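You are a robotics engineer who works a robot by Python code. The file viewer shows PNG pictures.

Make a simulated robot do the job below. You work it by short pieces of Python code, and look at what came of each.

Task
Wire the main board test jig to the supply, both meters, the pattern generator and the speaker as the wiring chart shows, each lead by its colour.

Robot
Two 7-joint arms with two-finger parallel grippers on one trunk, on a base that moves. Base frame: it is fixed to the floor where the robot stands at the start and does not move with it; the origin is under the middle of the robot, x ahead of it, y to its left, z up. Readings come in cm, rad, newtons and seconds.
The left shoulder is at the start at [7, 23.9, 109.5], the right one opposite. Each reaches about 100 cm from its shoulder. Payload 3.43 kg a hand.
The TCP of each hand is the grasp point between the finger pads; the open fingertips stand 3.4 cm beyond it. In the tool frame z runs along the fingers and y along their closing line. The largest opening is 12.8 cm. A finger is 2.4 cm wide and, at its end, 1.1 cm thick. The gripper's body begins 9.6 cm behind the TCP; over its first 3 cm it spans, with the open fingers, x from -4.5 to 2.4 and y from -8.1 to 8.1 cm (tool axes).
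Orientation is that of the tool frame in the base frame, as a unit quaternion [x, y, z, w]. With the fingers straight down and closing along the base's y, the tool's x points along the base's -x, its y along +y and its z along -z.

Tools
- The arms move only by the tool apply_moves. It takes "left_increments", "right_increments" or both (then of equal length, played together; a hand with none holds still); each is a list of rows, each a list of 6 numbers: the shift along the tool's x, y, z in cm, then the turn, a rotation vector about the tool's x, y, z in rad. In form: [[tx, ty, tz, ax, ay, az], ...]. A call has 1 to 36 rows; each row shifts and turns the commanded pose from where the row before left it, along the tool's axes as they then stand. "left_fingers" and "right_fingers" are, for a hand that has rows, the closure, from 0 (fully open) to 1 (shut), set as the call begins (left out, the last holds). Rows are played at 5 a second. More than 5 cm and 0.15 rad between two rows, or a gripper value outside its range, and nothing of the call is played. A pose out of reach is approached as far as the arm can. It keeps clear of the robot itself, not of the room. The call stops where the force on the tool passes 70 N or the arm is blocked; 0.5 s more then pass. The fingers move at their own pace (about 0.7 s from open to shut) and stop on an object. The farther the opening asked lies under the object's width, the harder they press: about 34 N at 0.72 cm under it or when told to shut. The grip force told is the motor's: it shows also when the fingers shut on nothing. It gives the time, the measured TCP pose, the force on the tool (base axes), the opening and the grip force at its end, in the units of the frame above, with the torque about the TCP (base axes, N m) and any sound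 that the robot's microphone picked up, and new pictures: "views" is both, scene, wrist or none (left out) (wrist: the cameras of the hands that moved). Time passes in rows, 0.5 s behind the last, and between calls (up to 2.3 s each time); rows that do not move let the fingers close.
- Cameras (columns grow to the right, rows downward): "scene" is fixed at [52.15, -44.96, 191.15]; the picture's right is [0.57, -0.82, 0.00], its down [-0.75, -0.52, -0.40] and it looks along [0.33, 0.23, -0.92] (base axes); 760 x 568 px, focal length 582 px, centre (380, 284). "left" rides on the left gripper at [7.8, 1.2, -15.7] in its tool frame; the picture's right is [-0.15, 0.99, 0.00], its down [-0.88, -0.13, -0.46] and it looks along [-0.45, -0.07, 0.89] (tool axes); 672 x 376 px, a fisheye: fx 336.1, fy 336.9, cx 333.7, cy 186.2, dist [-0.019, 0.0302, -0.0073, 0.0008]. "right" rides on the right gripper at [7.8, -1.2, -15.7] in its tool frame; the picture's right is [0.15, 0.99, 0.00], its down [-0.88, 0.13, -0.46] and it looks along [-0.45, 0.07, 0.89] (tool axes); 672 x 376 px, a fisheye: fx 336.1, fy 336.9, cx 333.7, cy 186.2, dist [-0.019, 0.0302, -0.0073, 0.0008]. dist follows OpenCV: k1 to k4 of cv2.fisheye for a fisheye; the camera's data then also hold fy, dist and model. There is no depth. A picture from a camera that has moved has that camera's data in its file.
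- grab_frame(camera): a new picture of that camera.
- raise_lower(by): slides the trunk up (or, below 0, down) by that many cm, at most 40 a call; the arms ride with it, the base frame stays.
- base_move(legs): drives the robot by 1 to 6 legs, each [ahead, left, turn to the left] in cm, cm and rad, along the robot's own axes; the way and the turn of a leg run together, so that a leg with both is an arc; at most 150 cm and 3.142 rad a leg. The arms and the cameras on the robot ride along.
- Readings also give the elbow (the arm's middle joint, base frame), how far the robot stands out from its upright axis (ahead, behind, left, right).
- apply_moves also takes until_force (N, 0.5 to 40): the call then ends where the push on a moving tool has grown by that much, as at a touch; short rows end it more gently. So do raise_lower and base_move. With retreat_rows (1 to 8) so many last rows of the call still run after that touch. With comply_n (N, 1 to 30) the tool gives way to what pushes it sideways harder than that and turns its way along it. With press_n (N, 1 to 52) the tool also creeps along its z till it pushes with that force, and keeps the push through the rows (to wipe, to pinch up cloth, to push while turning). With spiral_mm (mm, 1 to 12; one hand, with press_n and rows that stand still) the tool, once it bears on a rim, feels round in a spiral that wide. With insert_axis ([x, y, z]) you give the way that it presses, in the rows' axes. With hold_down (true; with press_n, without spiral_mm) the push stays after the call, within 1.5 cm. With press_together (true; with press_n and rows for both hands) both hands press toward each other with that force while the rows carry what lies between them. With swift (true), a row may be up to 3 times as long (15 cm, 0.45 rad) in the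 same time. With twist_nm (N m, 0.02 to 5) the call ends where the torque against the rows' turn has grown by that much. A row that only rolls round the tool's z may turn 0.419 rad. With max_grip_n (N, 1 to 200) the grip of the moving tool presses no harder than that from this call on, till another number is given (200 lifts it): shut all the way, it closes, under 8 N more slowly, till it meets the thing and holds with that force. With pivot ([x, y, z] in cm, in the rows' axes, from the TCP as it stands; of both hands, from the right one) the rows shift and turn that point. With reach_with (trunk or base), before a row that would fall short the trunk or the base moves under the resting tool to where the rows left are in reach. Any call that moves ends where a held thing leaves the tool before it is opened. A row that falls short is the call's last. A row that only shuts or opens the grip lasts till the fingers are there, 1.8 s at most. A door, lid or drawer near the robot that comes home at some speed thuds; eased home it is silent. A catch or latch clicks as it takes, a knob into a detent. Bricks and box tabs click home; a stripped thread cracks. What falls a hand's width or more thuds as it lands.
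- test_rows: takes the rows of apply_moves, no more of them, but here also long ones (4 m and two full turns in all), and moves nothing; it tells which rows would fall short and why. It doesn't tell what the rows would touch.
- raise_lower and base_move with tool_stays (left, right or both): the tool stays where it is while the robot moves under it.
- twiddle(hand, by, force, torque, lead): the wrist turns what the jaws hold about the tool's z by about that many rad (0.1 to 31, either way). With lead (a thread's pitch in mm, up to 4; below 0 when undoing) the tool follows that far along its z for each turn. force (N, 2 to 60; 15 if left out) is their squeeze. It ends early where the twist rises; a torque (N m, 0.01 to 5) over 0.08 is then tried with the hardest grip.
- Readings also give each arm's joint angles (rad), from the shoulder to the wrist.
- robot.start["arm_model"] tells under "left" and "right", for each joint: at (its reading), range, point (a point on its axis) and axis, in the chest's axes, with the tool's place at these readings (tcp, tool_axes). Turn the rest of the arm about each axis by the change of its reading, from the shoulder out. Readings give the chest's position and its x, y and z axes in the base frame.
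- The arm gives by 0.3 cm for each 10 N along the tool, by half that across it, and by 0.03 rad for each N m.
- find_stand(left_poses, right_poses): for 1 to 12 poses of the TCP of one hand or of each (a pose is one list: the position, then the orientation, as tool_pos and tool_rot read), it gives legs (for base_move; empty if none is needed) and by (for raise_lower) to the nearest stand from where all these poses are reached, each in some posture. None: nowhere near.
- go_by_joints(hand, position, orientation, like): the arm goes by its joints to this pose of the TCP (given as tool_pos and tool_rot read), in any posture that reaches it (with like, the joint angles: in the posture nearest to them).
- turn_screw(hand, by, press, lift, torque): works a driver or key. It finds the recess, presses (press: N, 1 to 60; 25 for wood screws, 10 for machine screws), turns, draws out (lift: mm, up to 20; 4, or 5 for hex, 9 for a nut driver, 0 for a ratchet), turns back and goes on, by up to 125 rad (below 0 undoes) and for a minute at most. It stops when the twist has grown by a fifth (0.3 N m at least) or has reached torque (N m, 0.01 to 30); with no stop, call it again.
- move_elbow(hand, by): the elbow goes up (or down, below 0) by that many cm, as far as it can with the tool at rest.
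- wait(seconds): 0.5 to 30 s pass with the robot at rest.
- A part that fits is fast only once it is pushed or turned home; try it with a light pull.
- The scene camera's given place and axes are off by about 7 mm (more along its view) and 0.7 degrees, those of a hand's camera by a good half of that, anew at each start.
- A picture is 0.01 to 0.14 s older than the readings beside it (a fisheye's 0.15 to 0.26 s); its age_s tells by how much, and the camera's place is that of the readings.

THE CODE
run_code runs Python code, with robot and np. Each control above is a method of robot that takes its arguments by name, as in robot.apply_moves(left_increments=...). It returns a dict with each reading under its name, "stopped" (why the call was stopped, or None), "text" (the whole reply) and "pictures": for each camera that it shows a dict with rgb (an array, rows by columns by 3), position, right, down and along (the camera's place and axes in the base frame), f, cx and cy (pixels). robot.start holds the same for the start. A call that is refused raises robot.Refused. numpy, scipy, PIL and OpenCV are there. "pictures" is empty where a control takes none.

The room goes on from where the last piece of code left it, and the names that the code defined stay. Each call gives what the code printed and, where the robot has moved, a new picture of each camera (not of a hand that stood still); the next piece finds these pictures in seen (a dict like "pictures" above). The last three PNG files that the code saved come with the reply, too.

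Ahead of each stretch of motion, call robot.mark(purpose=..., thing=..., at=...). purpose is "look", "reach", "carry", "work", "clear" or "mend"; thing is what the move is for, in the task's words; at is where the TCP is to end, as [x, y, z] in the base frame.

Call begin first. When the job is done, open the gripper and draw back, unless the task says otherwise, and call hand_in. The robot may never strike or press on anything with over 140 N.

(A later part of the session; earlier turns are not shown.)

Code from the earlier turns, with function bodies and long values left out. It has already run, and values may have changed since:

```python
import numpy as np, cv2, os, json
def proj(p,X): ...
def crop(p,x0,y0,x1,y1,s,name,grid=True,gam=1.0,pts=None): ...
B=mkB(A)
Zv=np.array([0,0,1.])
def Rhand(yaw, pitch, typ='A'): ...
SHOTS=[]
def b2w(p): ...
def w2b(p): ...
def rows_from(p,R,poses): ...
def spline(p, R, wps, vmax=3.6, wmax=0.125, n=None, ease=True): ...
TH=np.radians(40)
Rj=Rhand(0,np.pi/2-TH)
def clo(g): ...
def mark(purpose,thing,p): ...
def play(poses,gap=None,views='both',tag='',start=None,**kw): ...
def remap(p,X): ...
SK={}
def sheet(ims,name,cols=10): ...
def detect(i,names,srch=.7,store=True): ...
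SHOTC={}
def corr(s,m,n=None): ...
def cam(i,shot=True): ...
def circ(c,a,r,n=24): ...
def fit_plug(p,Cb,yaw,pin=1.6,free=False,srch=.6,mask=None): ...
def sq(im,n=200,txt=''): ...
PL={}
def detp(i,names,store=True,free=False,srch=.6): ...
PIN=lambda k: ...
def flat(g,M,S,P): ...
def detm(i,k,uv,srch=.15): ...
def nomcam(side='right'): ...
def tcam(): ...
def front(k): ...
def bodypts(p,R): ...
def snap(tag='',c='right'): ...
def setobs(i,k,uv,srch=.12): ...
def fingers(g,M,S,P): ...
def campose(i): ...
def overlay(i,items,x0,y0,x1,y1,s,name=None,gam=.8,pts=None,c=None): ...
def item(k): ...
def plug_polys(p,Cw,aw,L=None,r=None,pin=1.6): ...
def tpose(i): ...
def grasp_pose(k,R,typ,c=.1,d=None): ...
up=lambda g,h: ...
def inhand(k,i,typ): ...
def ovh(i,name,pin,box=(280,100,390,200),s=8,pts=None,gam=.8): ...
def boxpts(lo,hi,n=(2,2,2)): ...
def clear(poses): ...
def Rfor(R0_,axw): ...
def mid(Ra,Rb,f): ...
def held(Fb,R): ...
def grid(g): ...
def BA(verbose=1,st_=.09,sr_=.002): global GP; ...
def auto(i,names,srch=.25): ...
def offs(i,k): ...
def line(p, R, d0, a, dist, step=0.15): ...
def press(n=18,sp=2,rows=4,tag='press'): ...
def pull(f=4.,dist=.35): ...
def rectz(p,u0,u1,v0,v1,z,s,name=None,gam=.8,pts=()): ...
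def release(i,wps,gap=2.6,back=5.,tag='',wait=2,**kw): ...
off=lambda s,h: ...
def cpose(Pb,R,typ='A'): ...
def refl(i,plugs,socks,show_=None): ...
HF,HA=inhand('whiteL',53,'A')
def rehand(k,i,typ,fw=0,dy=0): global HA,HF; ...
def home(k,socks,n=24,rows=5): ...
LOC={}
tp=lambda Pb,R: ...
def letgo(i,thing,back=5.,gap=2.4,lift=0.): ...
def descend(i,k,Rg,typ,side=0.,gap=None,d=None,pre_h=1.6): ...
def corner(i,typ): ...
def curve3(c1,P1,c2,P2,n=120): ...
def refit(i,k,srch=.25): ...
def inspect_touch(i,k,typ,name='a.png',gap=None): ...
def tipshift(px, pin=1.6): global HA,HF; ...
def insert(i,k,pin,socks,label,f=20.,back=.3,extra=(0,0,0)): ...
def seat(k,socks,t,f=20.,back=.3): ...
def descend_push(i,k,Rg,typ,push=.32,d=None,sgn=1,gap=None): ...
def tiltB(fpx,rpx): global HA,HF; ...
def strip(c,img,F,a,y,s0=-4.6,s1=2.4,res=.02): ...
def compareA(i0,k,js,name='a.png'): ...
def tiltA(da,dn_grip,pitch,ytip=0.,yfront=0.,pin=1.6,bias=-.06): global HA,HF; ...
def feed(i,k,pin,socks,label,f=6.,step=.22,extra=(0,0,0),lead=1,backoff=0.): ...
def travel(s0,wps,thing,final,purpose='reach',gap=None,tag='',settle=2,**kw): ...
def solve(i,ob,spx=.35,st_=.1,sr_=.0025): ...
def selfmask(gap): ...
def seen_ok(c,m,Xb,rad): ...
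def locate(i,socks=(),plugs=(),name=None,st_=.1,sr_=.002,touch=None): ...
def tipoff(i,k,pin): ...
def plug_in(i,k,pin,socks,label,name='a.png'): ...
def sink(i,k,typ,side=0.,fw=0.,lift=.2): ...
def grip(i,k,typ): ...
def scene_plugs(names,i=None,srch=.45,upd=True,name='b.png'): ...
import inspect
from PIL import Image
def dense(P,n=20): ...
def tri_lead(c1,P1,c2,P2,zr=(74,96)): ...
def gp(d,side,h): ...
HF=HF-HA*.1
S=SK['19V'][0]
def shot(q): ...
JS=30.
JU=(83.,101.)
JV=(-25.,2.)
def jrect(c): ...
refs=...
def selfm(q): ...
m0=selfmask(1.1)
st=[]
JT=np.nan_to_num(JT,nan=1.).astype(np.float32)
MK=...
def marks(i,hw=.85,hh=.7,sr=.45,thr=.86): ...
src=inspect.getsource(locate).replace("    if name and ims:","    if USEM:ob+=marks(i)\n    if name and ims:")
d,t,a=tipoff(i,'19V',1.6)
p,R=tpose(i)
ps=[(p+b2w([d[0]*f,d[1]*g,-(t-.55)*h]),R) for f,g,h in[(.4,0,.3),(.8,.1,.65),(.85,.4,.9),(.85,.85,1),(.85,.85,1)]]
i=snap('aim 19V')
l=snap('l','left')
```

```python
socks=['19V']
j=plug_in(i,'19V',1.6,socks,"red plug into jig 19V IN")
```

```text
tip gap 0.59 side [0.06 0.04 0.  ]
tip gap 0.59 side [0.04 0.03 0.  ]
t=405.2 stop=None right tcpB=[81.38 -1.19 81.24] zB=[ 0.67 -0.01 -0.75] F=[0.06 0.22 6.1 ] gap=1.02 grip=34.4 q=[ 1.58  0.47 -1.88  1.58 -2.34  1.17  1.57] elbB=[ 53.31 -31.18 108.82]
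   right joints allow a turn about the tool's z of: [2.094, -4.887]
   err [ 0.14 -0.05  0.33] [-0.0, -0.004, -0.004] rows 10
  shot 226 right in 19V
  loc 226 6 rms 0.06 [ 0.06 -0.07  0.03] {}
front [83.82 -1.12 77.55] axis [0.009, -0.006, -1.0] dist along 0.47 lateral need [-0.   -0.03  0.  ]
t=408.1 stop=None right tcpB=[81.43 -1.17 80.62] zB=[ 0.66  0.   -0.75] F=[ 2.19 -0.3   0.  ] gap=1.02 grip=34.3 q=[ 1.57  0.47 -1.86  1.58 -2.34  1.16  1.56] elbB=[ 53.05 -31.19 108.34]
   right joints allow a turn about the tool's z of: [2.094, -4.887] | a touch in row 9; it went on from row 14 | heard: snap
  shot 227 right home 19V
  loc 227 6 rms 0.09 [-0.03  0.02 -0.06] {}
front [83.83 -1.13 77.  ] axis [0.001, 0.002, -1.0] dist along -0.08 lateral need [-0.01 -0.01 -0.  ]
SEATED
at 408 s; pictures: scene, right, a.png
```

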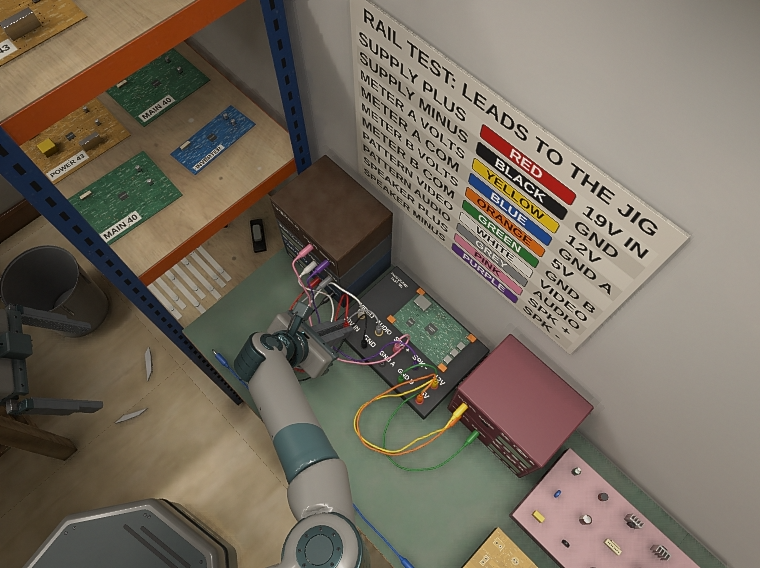

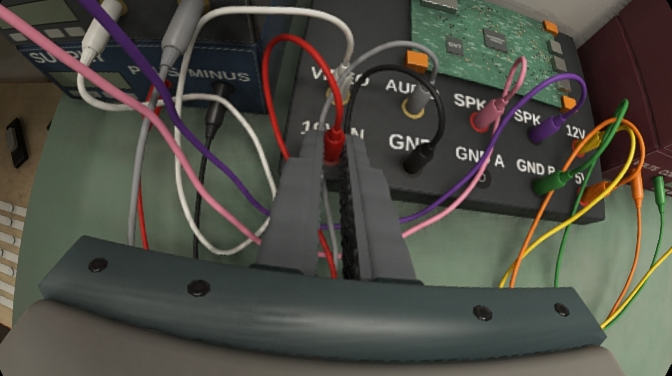

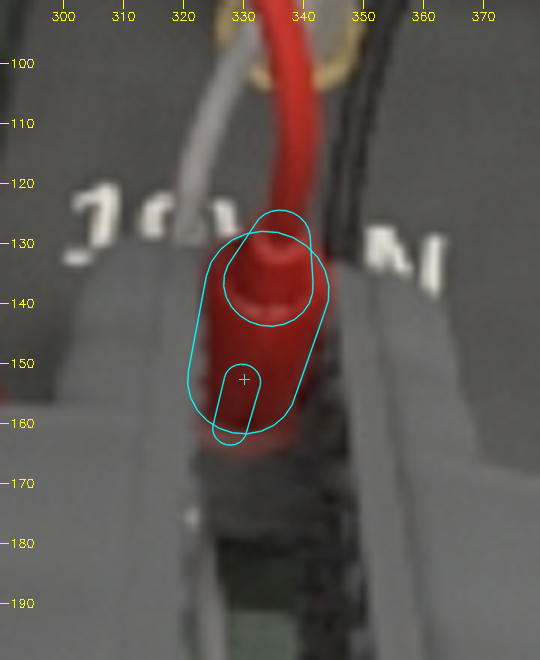

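```python
s=snap('sc','scene');l=snap('l','left');SG=SK['GNDA'][0]
ims=[rectz(shot(q),80,91,-16,-7,z,50,pts=[SG]) for q,z in[(j,77.26),(s,77.26)]]
Image.fromarray(np.hstack(ims)).save('a.png')
ims=[rectz(shot(q),80,91,-16,-7,z,50,pts=[SG]) for q,z in[(172,77.26),(l,77.26)]]
Image.fromarray(np.hstack(ims)).save('b.png')
scene_plugs(['blueL'],name='c.png')
```

```text
shot 228 scene sc
  shot 229 left l
blueL [61.37 12.97 74.69] 1.582 moved [-0.02  0.03] 17.2
at 408 s; pictures: a.png, b.png, c.png
```

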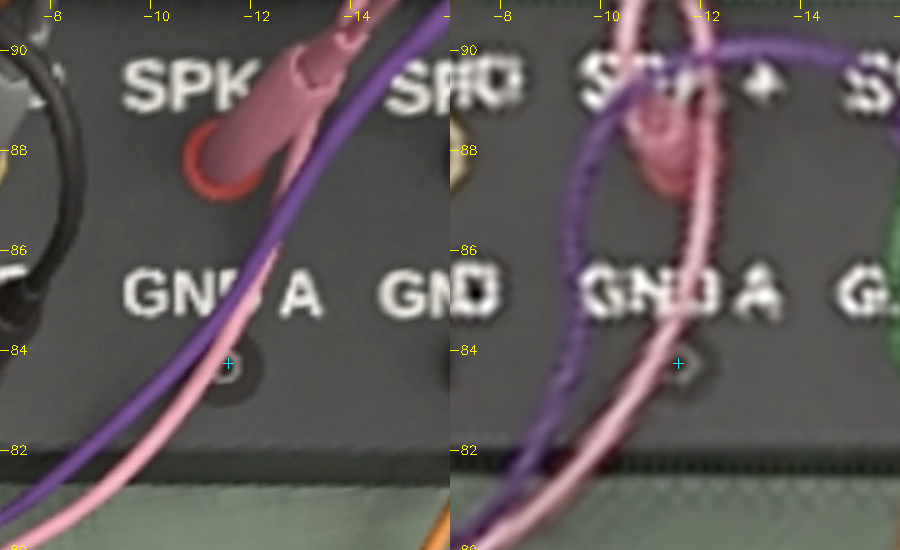

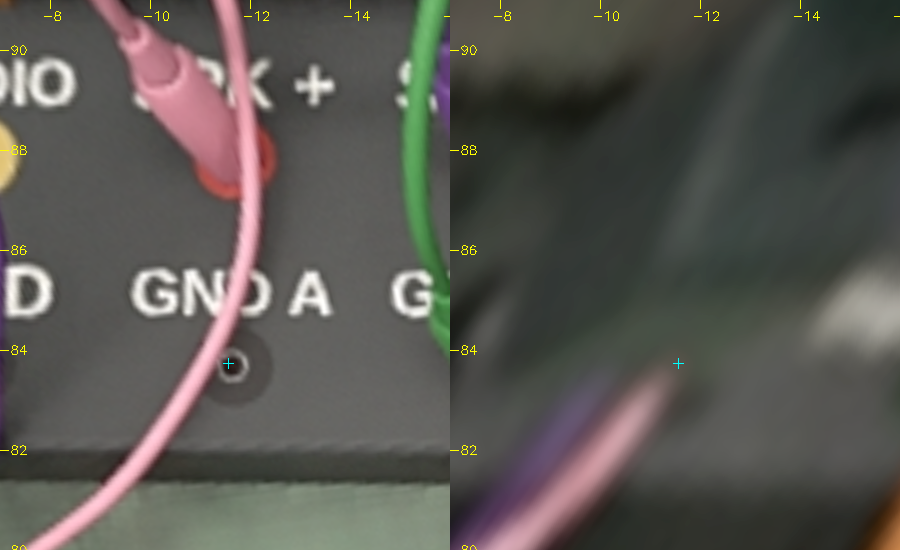

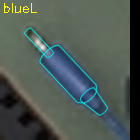

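```python
k='blueL';PL[k]=[np.array([61.37,12.96,74.7]),1.58]
Rg=Rhand(PL[k][1],TH,'B');G=grasp_pose(k,Rg,'B',c=0,d=2.);pre=(G[0]+b2w([0,-.3,2.8]),Rg)
p,R=tpose(j);e0=(p-R[:,2]*6.5,R)
wps=[tp([72.,0.,87.],mid(R,Rg,.2)),tp([64.,5.,86.],mid(R,Rg,.65)),tp([61.5,10.5,81.5],mid(R,Rg,.97)),pre]
ps=spline(*e0,wps);print(clear(ps));t=robot.test_rows(right_increments=rows_from(p,R,[e0]+ps))['text'];print(t[:600])
assert 'every row is in reach' in t
e=letgo(j,"red lead's plug",back=6.5,gap=1.8)
i=travel(e,wps,"blue lead's left plug",G[0],gap=2.1,tag='pre blueL')
locate(i,[],['blueL'],name='c.png');
overlay(i,[item(k)],240,40,430,190,6,'a.png')
```

```text
{}
every row is in reach
t=410.2 stop=None right tcpB=[77.08 -1.32 85.7 ] zB=[ 0.66  0.   -0.75] F=[ 0.04 -0.2   0.4 ] gap=1.86 grip=0.0 q=[ 1.64  0.52 -1.84  1.76 -2.31  1.28  1.62] elbB=[ 52.88 -33.24 111.89]
   right joints allow a turn about the tool's z of: [2.094, -5.061]
   err [ 0.1  -0.13  0.06] [-0.002, 0.004, -0.002] rows 5
clear {} 19
t=414.4 stop=None right tcpB=[61.25 10.49 80.16] zB=[-0.01  0.76 -0.64] F=[ 0.09 -0.49 -0.1 ] gap=2.06 grip=0.0 q=[ 1.17  0.65 -1.37  1.78 -1.56  0.77  2.7 ] elbB=[ 48.63 -39.21  96.09]
   right joints allow a turn about the tool's z of: [2.269, -5.585]
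   err [-0.15  0.31  0.12] [-0.002, 0.006, -0.002] rows 21
  shot 230 right pre blueL
  loc 230 1 rms 0.11 [0.03 0.07 0.02] {}
at 414 s; pictures: scene, right, c.png, a.png
```

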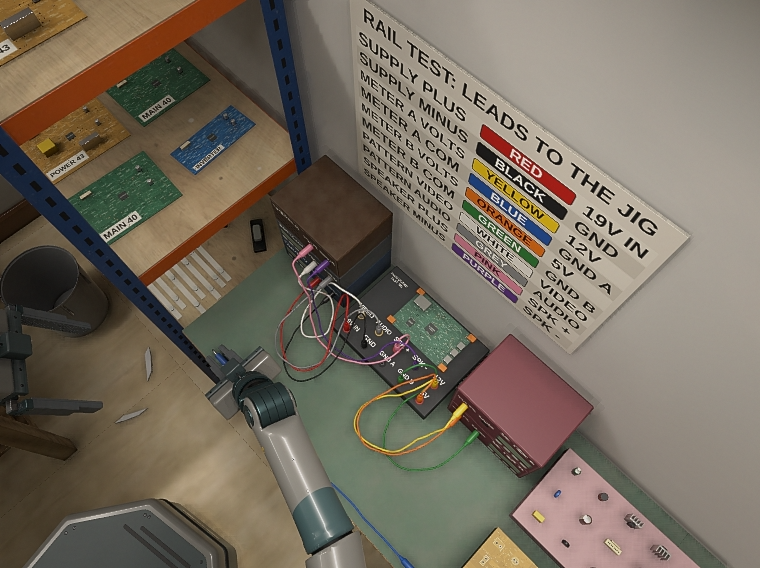

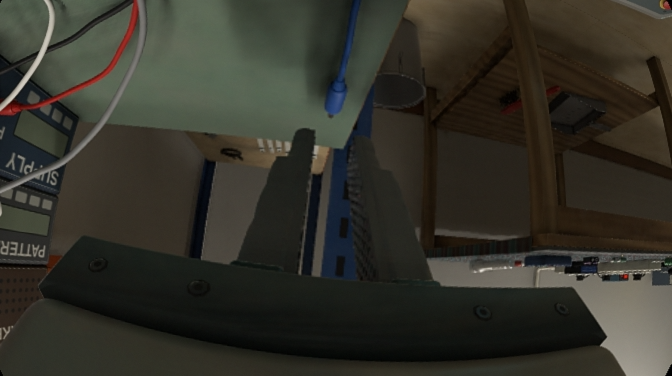

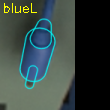

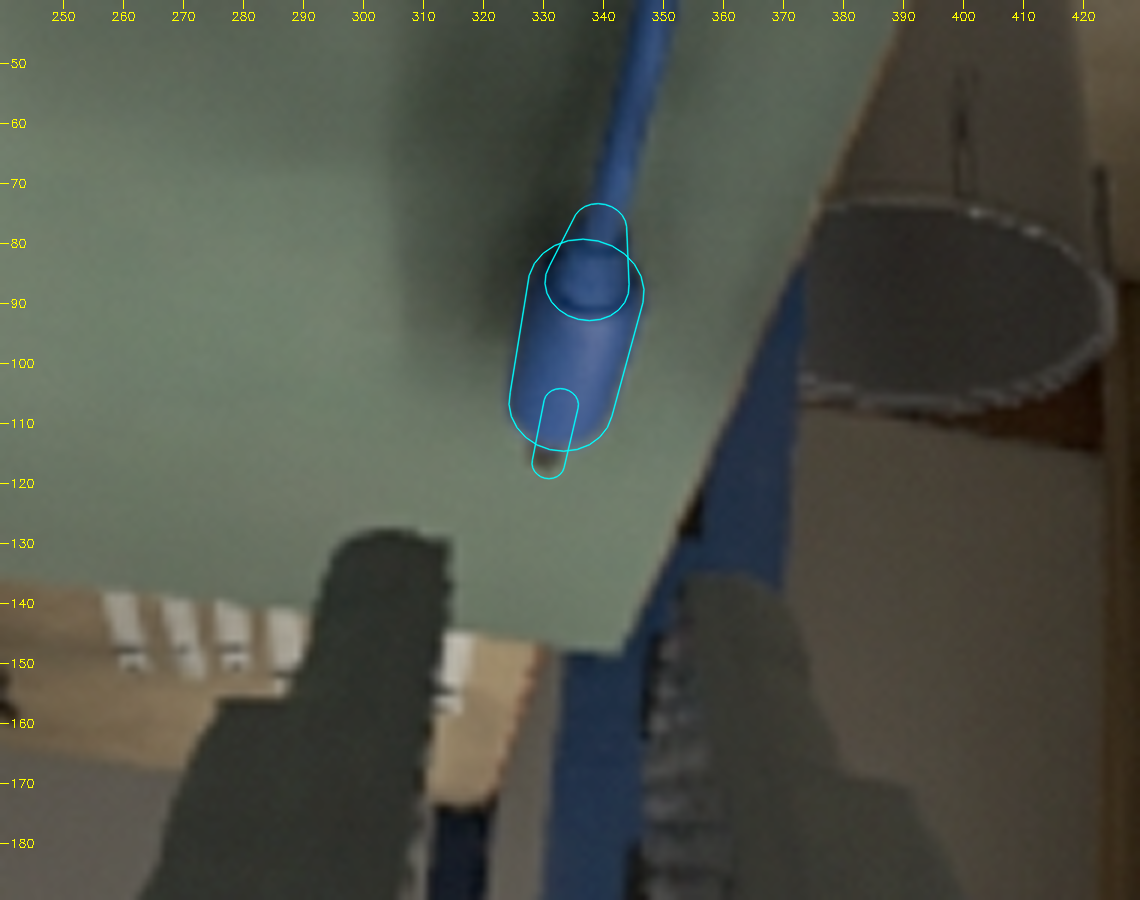

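```python
i=descend(i,k,Rg,'B',d=2.0)
locate(i,[],['blueL'],touch='B')
h=inspect_touch(i,k,'B','a.png')
if h<.08:
    it=i;j=grip(i,k,'B');ovh(j,'b.png',1.6,box=(290,100,380,190),s=9)
    s=snap('sc','scene');p,R=tpose(it);F=w2b(p+R@HF);T=w2b(p+R@(HF+HA*1.6));rectz(shot(s),57,66,9,18,74.7,60,'c.png',pts=[F,T]);print(F,T)
```

```text
t=417.3 stop=stopped in row 9 (right hand): the force on the tool changed by as much as was asked; the commanded pose now lies on the row's line, as far along as the tool got right tcpB=[61.43 10.31 76.9 ] zB=[-0.    0.77 -0.64] F=[ 0.12 -0.08  1.1 ] gap=2.06 grip=0.1 q=[ 1.11  0.64 -1.37  1.74 -1.57  0.73  2.64] elbB=[ 47.6  -38.86  94.42]
   right joints allow a turn about the tool's z of: [0.349, -5.585] | stopped in row 9 (right hand): the force on the tool changed by as much as was asked; the commanded pose now lies on the row's line, as far along as the tool got
   err [ 0.04 -0.17  0.06] [0.003, -0.001, -0.004] rows 10
  shot 231 right touch blueL
  loc 231 1 rms 0.0 [ 0.   -0.01  0.  ] {}
corner [61.39 12.25 74.07] above mat -0.07
d 2.06 side -0.02
t=418.3 stop=None right tcpB=[61.56 10.19 77.1 ] zB=[-0.01  0.77 -0.64] F=[-0.03 -0.92  0.3 ] gap=1.06 grip=34.3 q=[ 1.11  0.65 -1.37  1.74 -1.57  0.73  2.64] elbB=[ 47.91 -39.    94.48]
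   right joints allow a turn about the tool's z of: [0.349, -5.585]
   err [ 0.16 -0.22 -0.07] [-0.0, 0.002, 0.001] rows 3
  shot 232 right grip blueL
HF [-0.6   0.    4.58] [-0.64  0.    0.77]
  shot 233 scene sc
[61.38 14.31 74.7 ] [61.37 15.91 74.7 ]
at 418 s; pictures: scene, right, a.png, b.png, c.png
```

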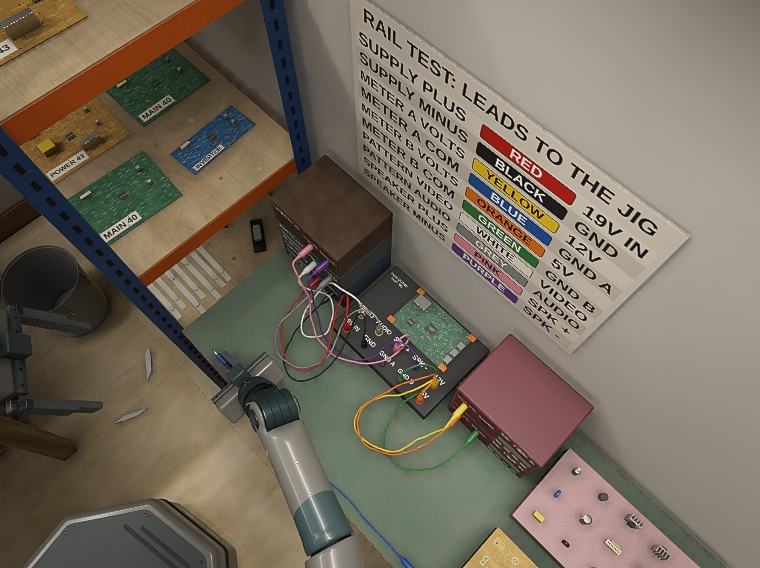

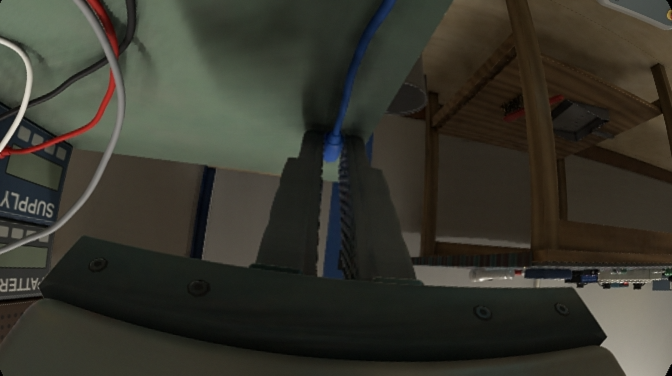

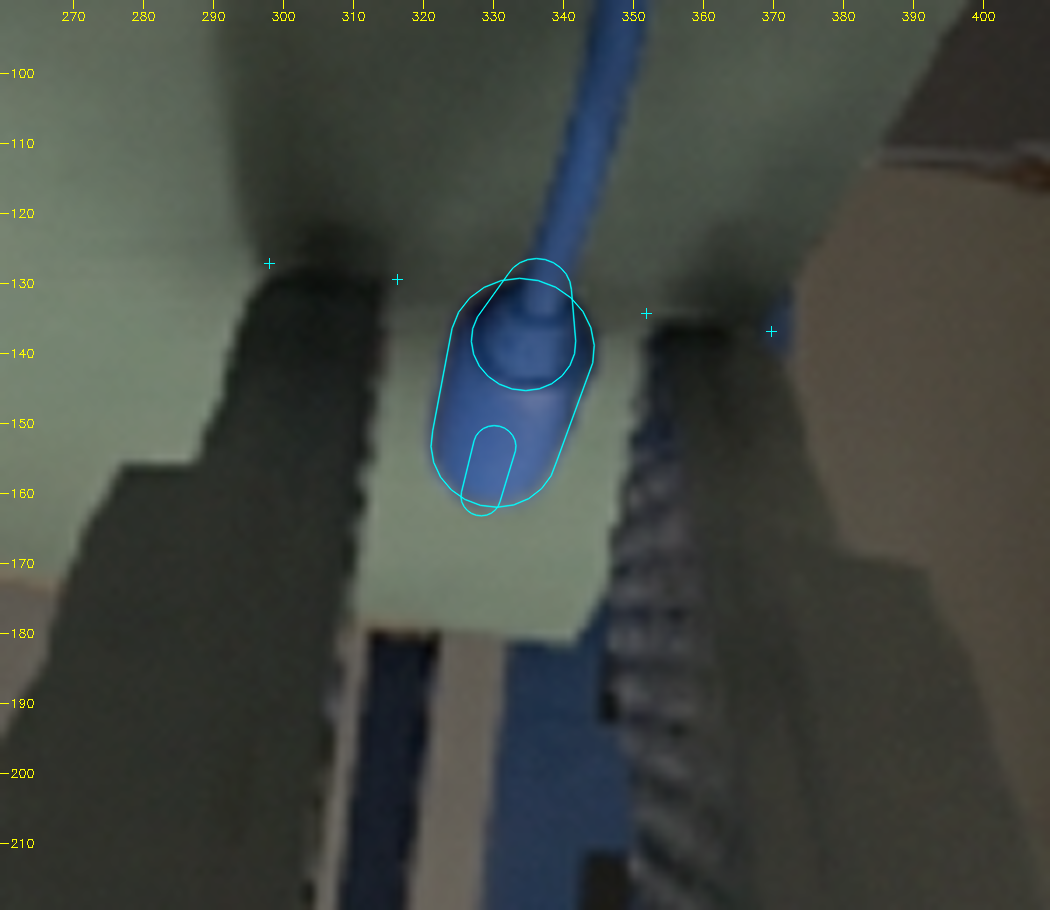

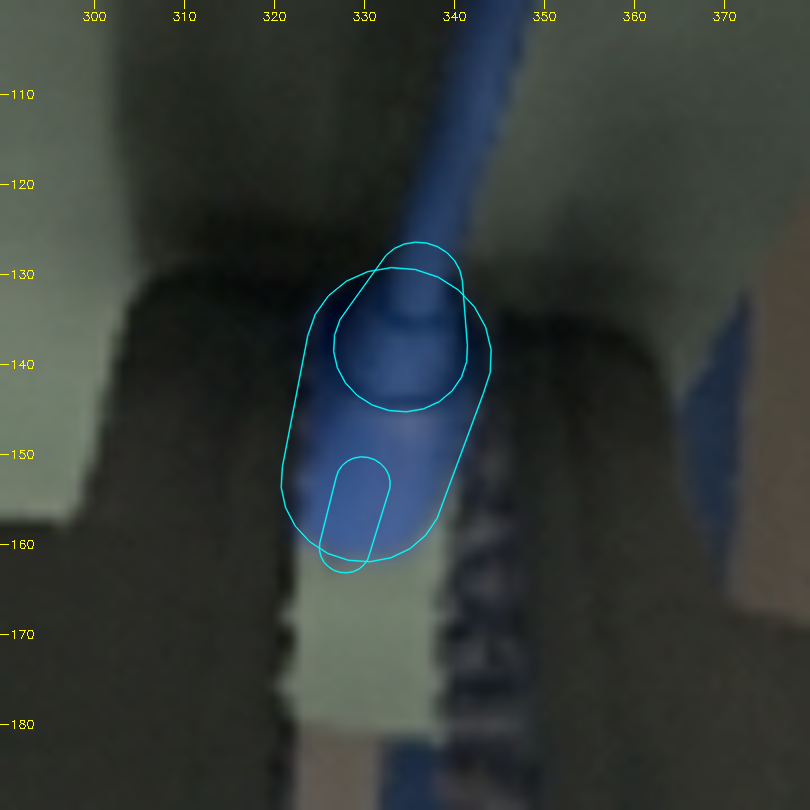

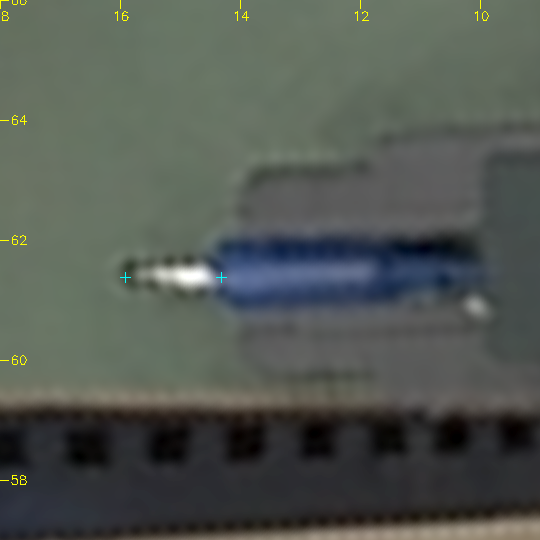

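```python
HF=HF+HA*.04
p,R=tpose(it);Rj_=Rfor(Rj,-Zv);S=SK['GNDA'][0];nn=np.array([.47,.88,0])
wps=[(p+Zv*3+b2w([.6,-.5,0]),R),held([64.5,8.,83.],mid(R,Rj_,.25)),held([69.5,-4.,86.5],mid(R,Rj_,.72)),held([77.5,-12.3,86.],Rj_),held([82.7,-12.5,82.3],Rj_),held(S-nn*.6+[0,0,2.4],Rj_)]
i=travel((p,R),wps,"blue lead's plug to jig GND A",wps[-1][0],'carry',tag='pre GNDA')
locate(i,['AC']);offs(i,'GNDA');ovh(i,'a.png',1.6,box=(260,100,410,240),s=7,pts=[proj(cam(i),b2w(S))])
s=snap('sc','scene');l=snap('l','left');crop(SHOTS[l],250,150,400,290,7,'b.png',gam=.7);pass
```

```text
clear {} 22
t=424.0 stop=None right tcpB=[ 81.35 -12.07  83.63] zB=[ 0.64  0.   -0.77] F=[0.16 0.23 0.  ] gap=1.06 grip=34.2 q=[ 1.57  0.72 -1.77  1.7  -2.31  1.16  1.4 ] elbB=[ 49.92 -41.06 108.97]
   right joints allow a turn about the tool's z of: [2.269, -4.712]
   err [0.37 0.02 0.21] [0.003, -0.004, -0.002] rows 24
  shot 234 right pre GNDA
  loc 234 4 rms 0.07 [-0.04 -0.01 -0.02] {}
front [ 83.73 -12.22  79.56] axis [0.005, 0.001, -1.0] dist along 2.47 lateral need [-0.01  0.65  0.  ]
  shot 235 scene sc
  shot 236 left l
at 424 s; pictures: scene, right, a.png, b.png
```

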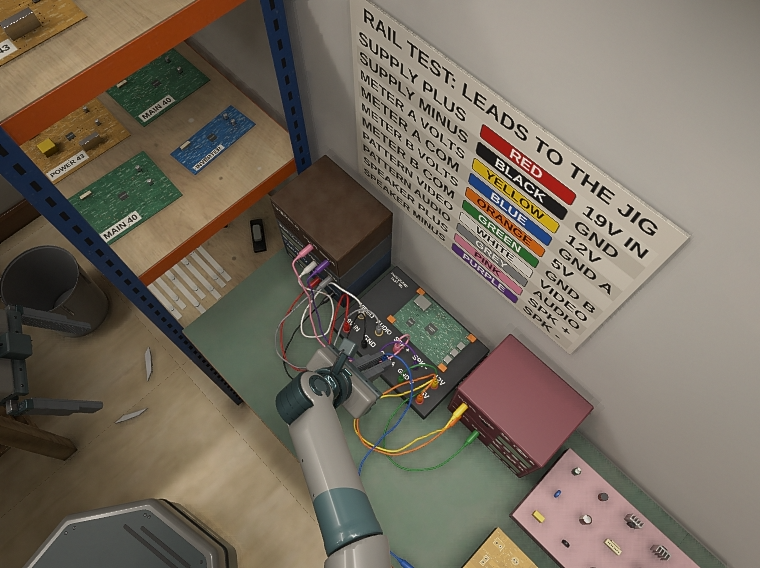

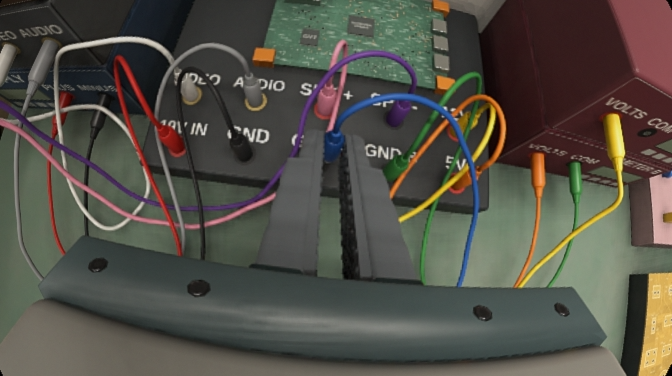

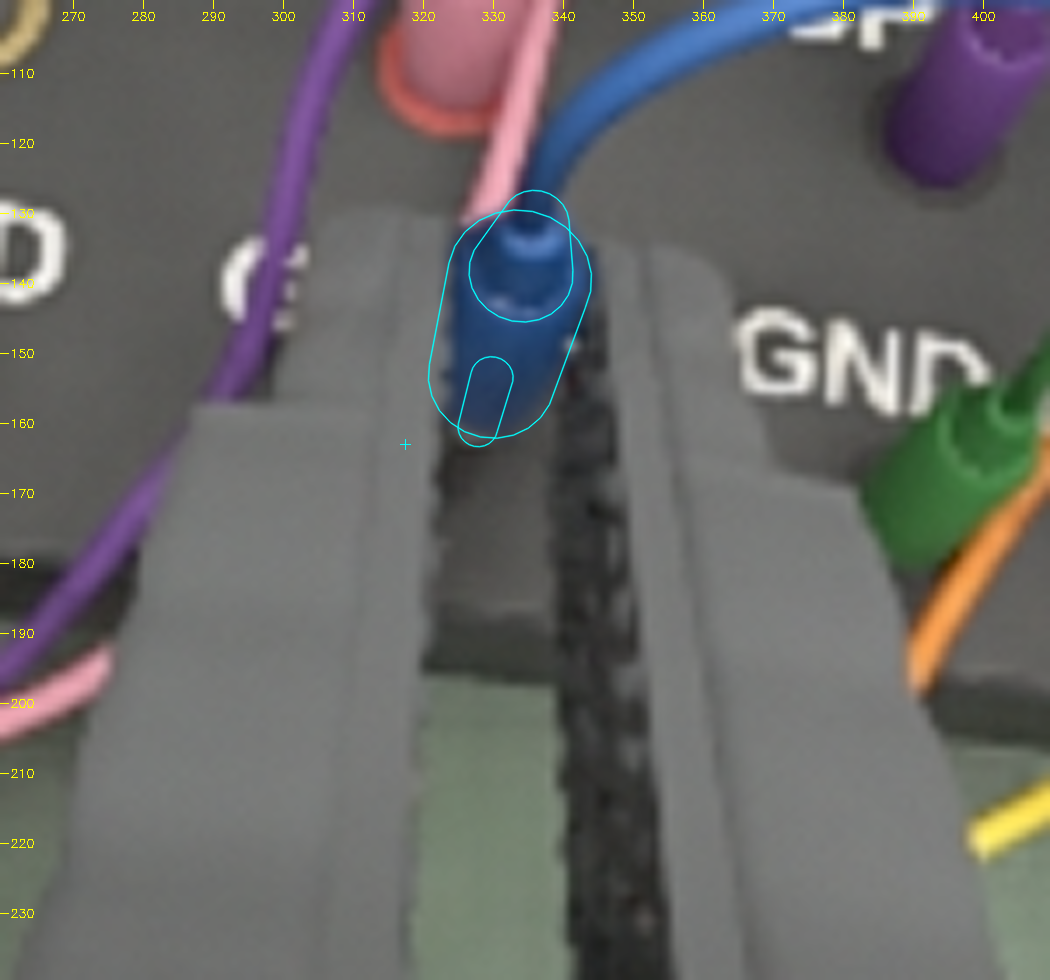

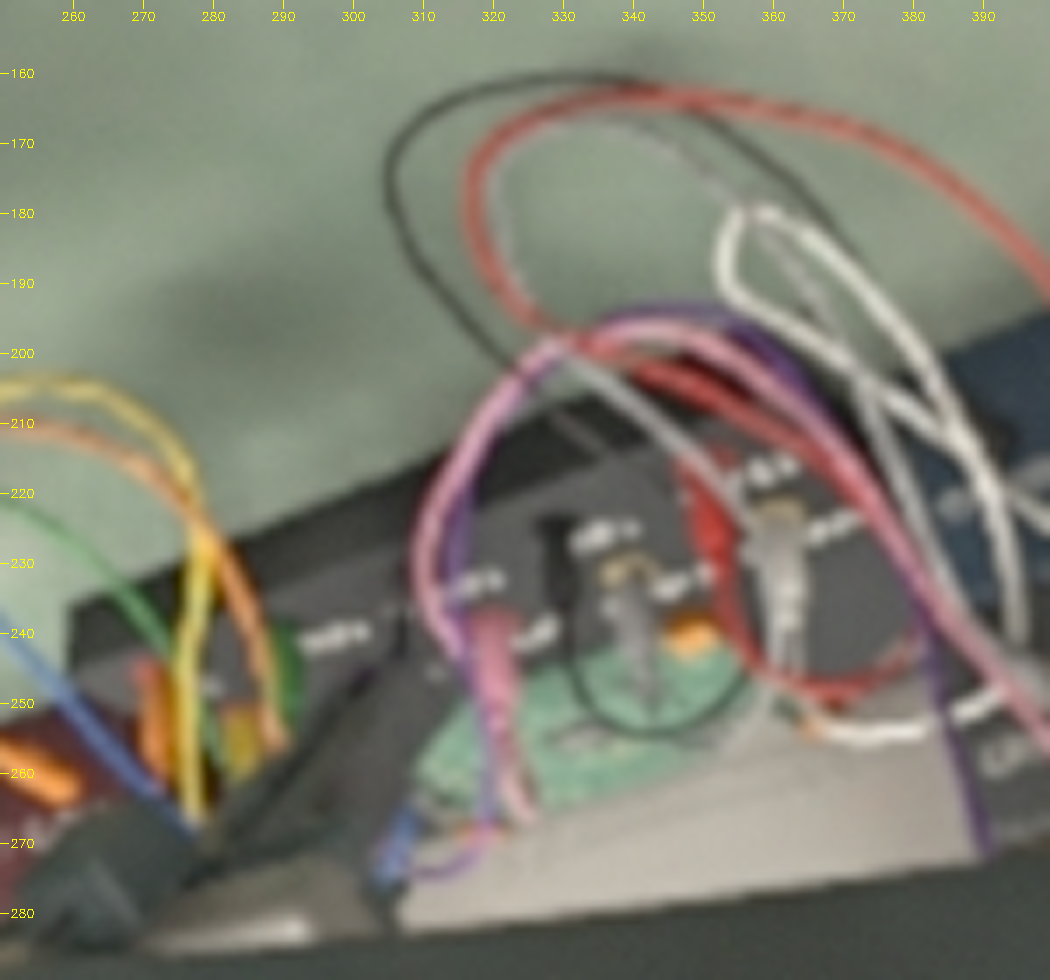

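```python
p,R=tpose(i);T=w2b(p+R@(HF+HA*1.6));print(T)
mark('work',"pink lead, nudged off jig GND A",held(S+[.75,1.45,1.7],R)[0])
A0=np.array([84.25,-12.25,77.08])
ps=[(p+b2w(A0+[0,0,h]-T),R) for h in(.45,.3,.18,.06,-.06,-.18,-.3)]
r=play(ps,start=(p,R),until_force=3.,views='none');i=snap('tip down');locate(i,['AC']);p,R=tpose(i);T=w2b(p+R@(HF+HA*1.6));print('tip',T)
```

```text
[ 83.74 -12.21  77.96]
t=425.9 stop=stopped in row 7 (right hand): the force on the tool changed by as much as was asked; the commanded pose now lies on the row's line, as far along as the tool got right tcpB=[ 81.61 -12.09  82.78] zB=[ 0.65 -0.   -0.76] F=[0.69 0.13 0.2 ] gap=1.06 grip=34.1 q=[ 1.55  0.72 -1.77  1.69 -2.32  1.15  1.4 ] elbB=[ 50.01 -41.29 108.43]
   right joints allow a turn about the tool's z of: [2.269, -4.712] | stopped in row 7 (right hand): the force on the tool changed by as much as was asked; the commanded pose now lies on the row's line, as far along as the tool got
   err [-0.15  0.16  0.47] [0.0, -0.002, 0.0] rows 7
  shot 237 right tip down
  loc 237 4 rms 0.04 [-0.01  0.02  0.02] {}
tip [ 84.08 -12.14  77.27]
at 426 s; pictures: scene, right
```

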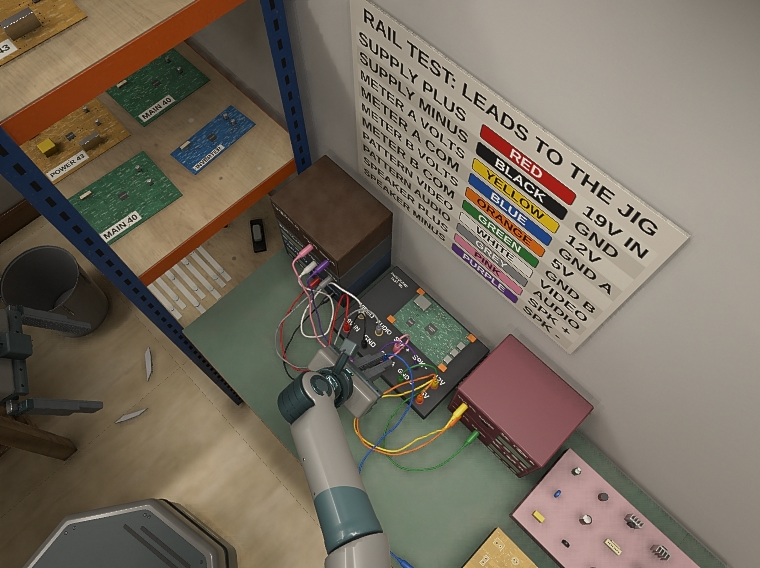

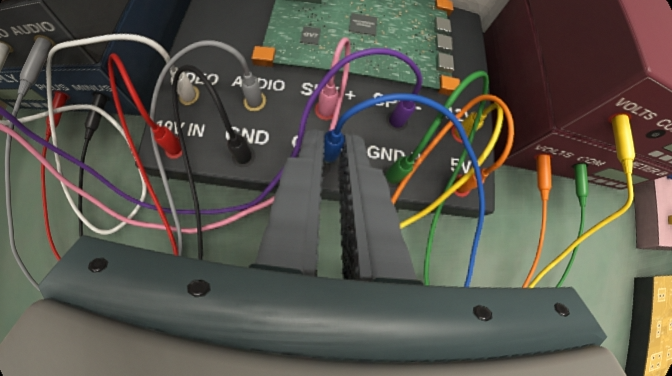

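```python
pts=[(84.2,-11.85,77.17),(84.3,-11.3,77.16),(84.4,-10.7,77.16),(84.5,-10.15,77.16),(84.5,-10.0,77.18),(84.2,-10.6,77.4),(83.85,-11.35,77.6),(83.73,-11.52,77.62),(83.73,-11.52,77.62)]
ps=[(p+b2w(np.array(q)-T),R) for q in pts]
r=play(ps,start=(p,R),until_force=5.,views='none');i=snap('aim GNDA');locate(i,['AC']);offs(i,'GNDA')
ovh(i,'a.png',1.6,box=(260,100,410,240),s=7,pts=[proj(cam(i),b2w(S))])
s=snap('sc','scene');l=snap('l','left')
Image.fromarray(np.hstack([rectz(shot(q),80,91,-16,-7,77.26,50,pts=[S]) for q in(235,s)])).save('b.png')
Image.fromarray(np.hstack([crop(SHOTS[q],290,200,340,260,10,None,gam=.7,pts=[proj(cam(q),b2w(S))]) for q in(236,l)])).save('c.png')
```

```text
t=427.0 stop=stopped in row 3 (right hand): the force on the tool changed by as much as was asked; the commanded pose now lies on the row's line, as far along as the tool got right tcpB=[ 81.62 -11.63  82.77] zB=[ 0.65 -0.   -0.76] F=[-0.44  1.24  0.9 ] gap=1.06 grip=33.9 q=[ 1.55  0.71 -1.77  1.68 -2.32  1.15  1.4 ] elbB=[ 50.15 -40.6  108.11]
   right joints allow a turn about the tool's z of: [2.269, -4.712] | stopped in row 3 (right hand): the force on the tool changed by as much as was asked; the commanded pose now lies on the row's line, as far along as the tool got
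   err [ 0.4  -0.1  -0.37] [-0.001, 0.001, -0.0] rows 9
  shot 238 right aim GNDA
  loc 238 4 rms 0.06 [-0.22 -0.04 -0.02] {}
front [ 84.16 -11.61  78.83] axis [0.008, -0.001, -1.0] dist along 1.74 lateral need [-0.44  0.05 -0.  ]
  shot 239 scene sc
  shot 240 left l
at 427 s; pictures: scene, right, a.png, b.png, c.png
```

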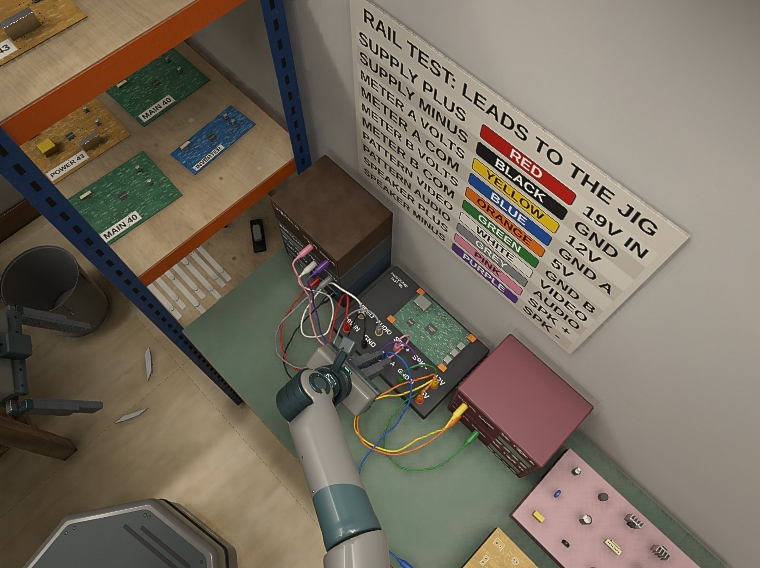

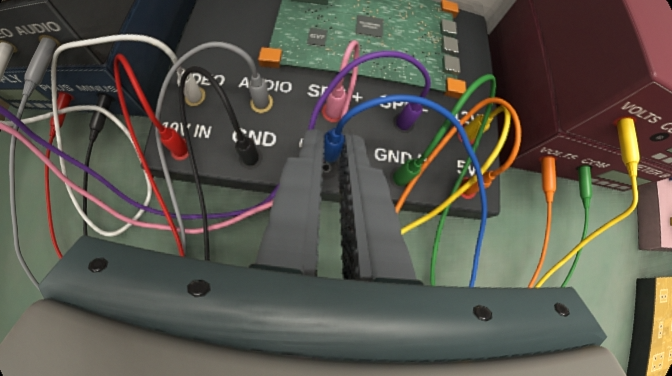

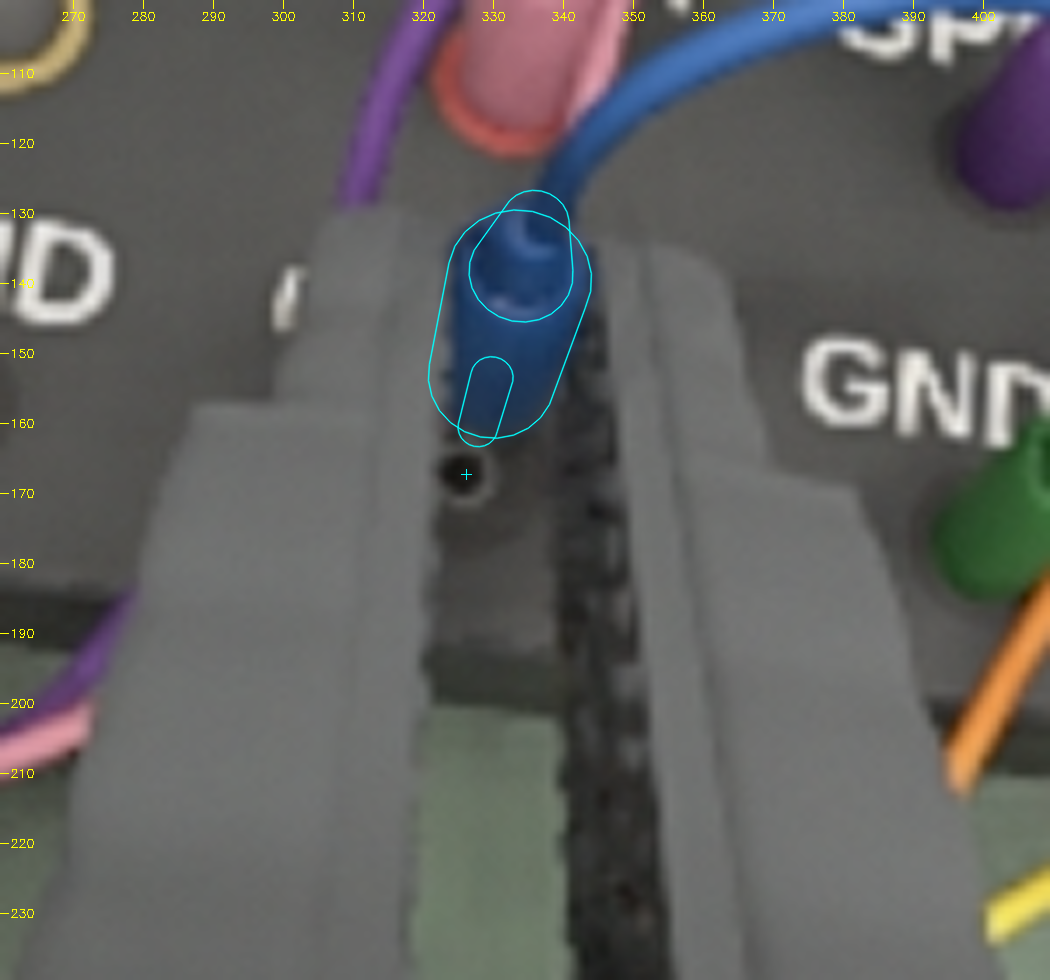

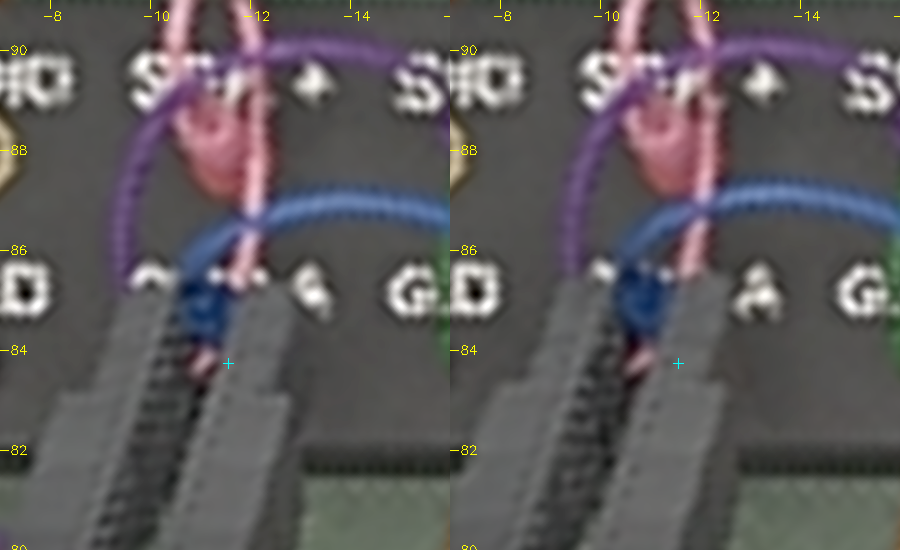

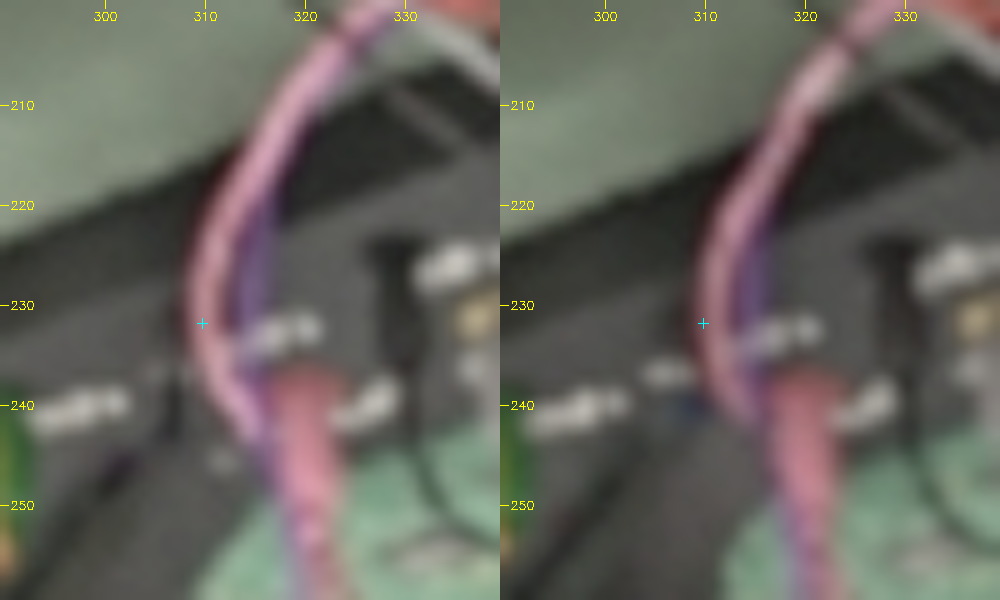

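```python
p,R=tpose(i);T=w2b(p+R@(HF+HA*1.6));print(T)
pts=[(84.25,-11.35,77.29),(84.33,-10.9,77.29),(84.42,-10.45,77.29),(84.5,-10.05,77.29),(84.5,-10.0,77.3),(84.2,-10.6,77.55),(83.85,-11.35,77.7),(83.73,-11.52,77.7),(83.73,-11.52,77.7)]
ps=[(p+b2w(np.array(q)-T),R) for q in pts]
r=play(ps,start=(p,R),until_force=8.,views='none');i=snap('aim GNDA');locate(i,['AC']);offs(i,'GNDA')
ovh(i,'a.png',1.6,box=(260,100,410,240),s=7,pts=[proj(cam(i),b2w(S))])
s=snap('sc','scene');l=snap('l','left')
Image.fromarray(np.hstack([rectz(shot(q),80,91,-16,-7,77.26,50,pts=[S]) for q in(235,s)])).save('b.png')
Image.fromarray(np.hstack([crop(SHOTS[q],290,200,340,260,10,None,gam=.7,pts=[proj(cam(q),b2w(S))]) for q in(236,l)])).save('c.png')
```

```text
[ 84.17 -11.61  77.23]
t=429.5 stop=None right tcpB=[ 81.19 -11.78  83.03] zB=[ 0.64  0.   -0.77] F=[-0.23  0.16 -0.6 ] gap=1.06 grip=34.0 q=[ 1.55  0.72 -1.76  1.7  -2.32  1.17  1.4 ] elbB=[ 50.13 -40.8  108.16]
   right joints allow a turn about the tool's z of: [2.269, -4.712]
   err [-0.03 -0.27 -0.19] [0.0, 0.003, 0.003] rows 9
  shot 241 right aim GNDA
  loc 241 4 rms 0.05 [-0.02 -0.06  0.04] {}
front [ 83.69 -11.73  79.17] axis [0.007, -0.002, -1.0] dist along 2.08 lateral need [ 0.03  0.17 -0.  ]
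  shot 242 scene sc
  shot 243 left l
at 429 s; pictures: scene, right, a.png, b.png, c.png
```

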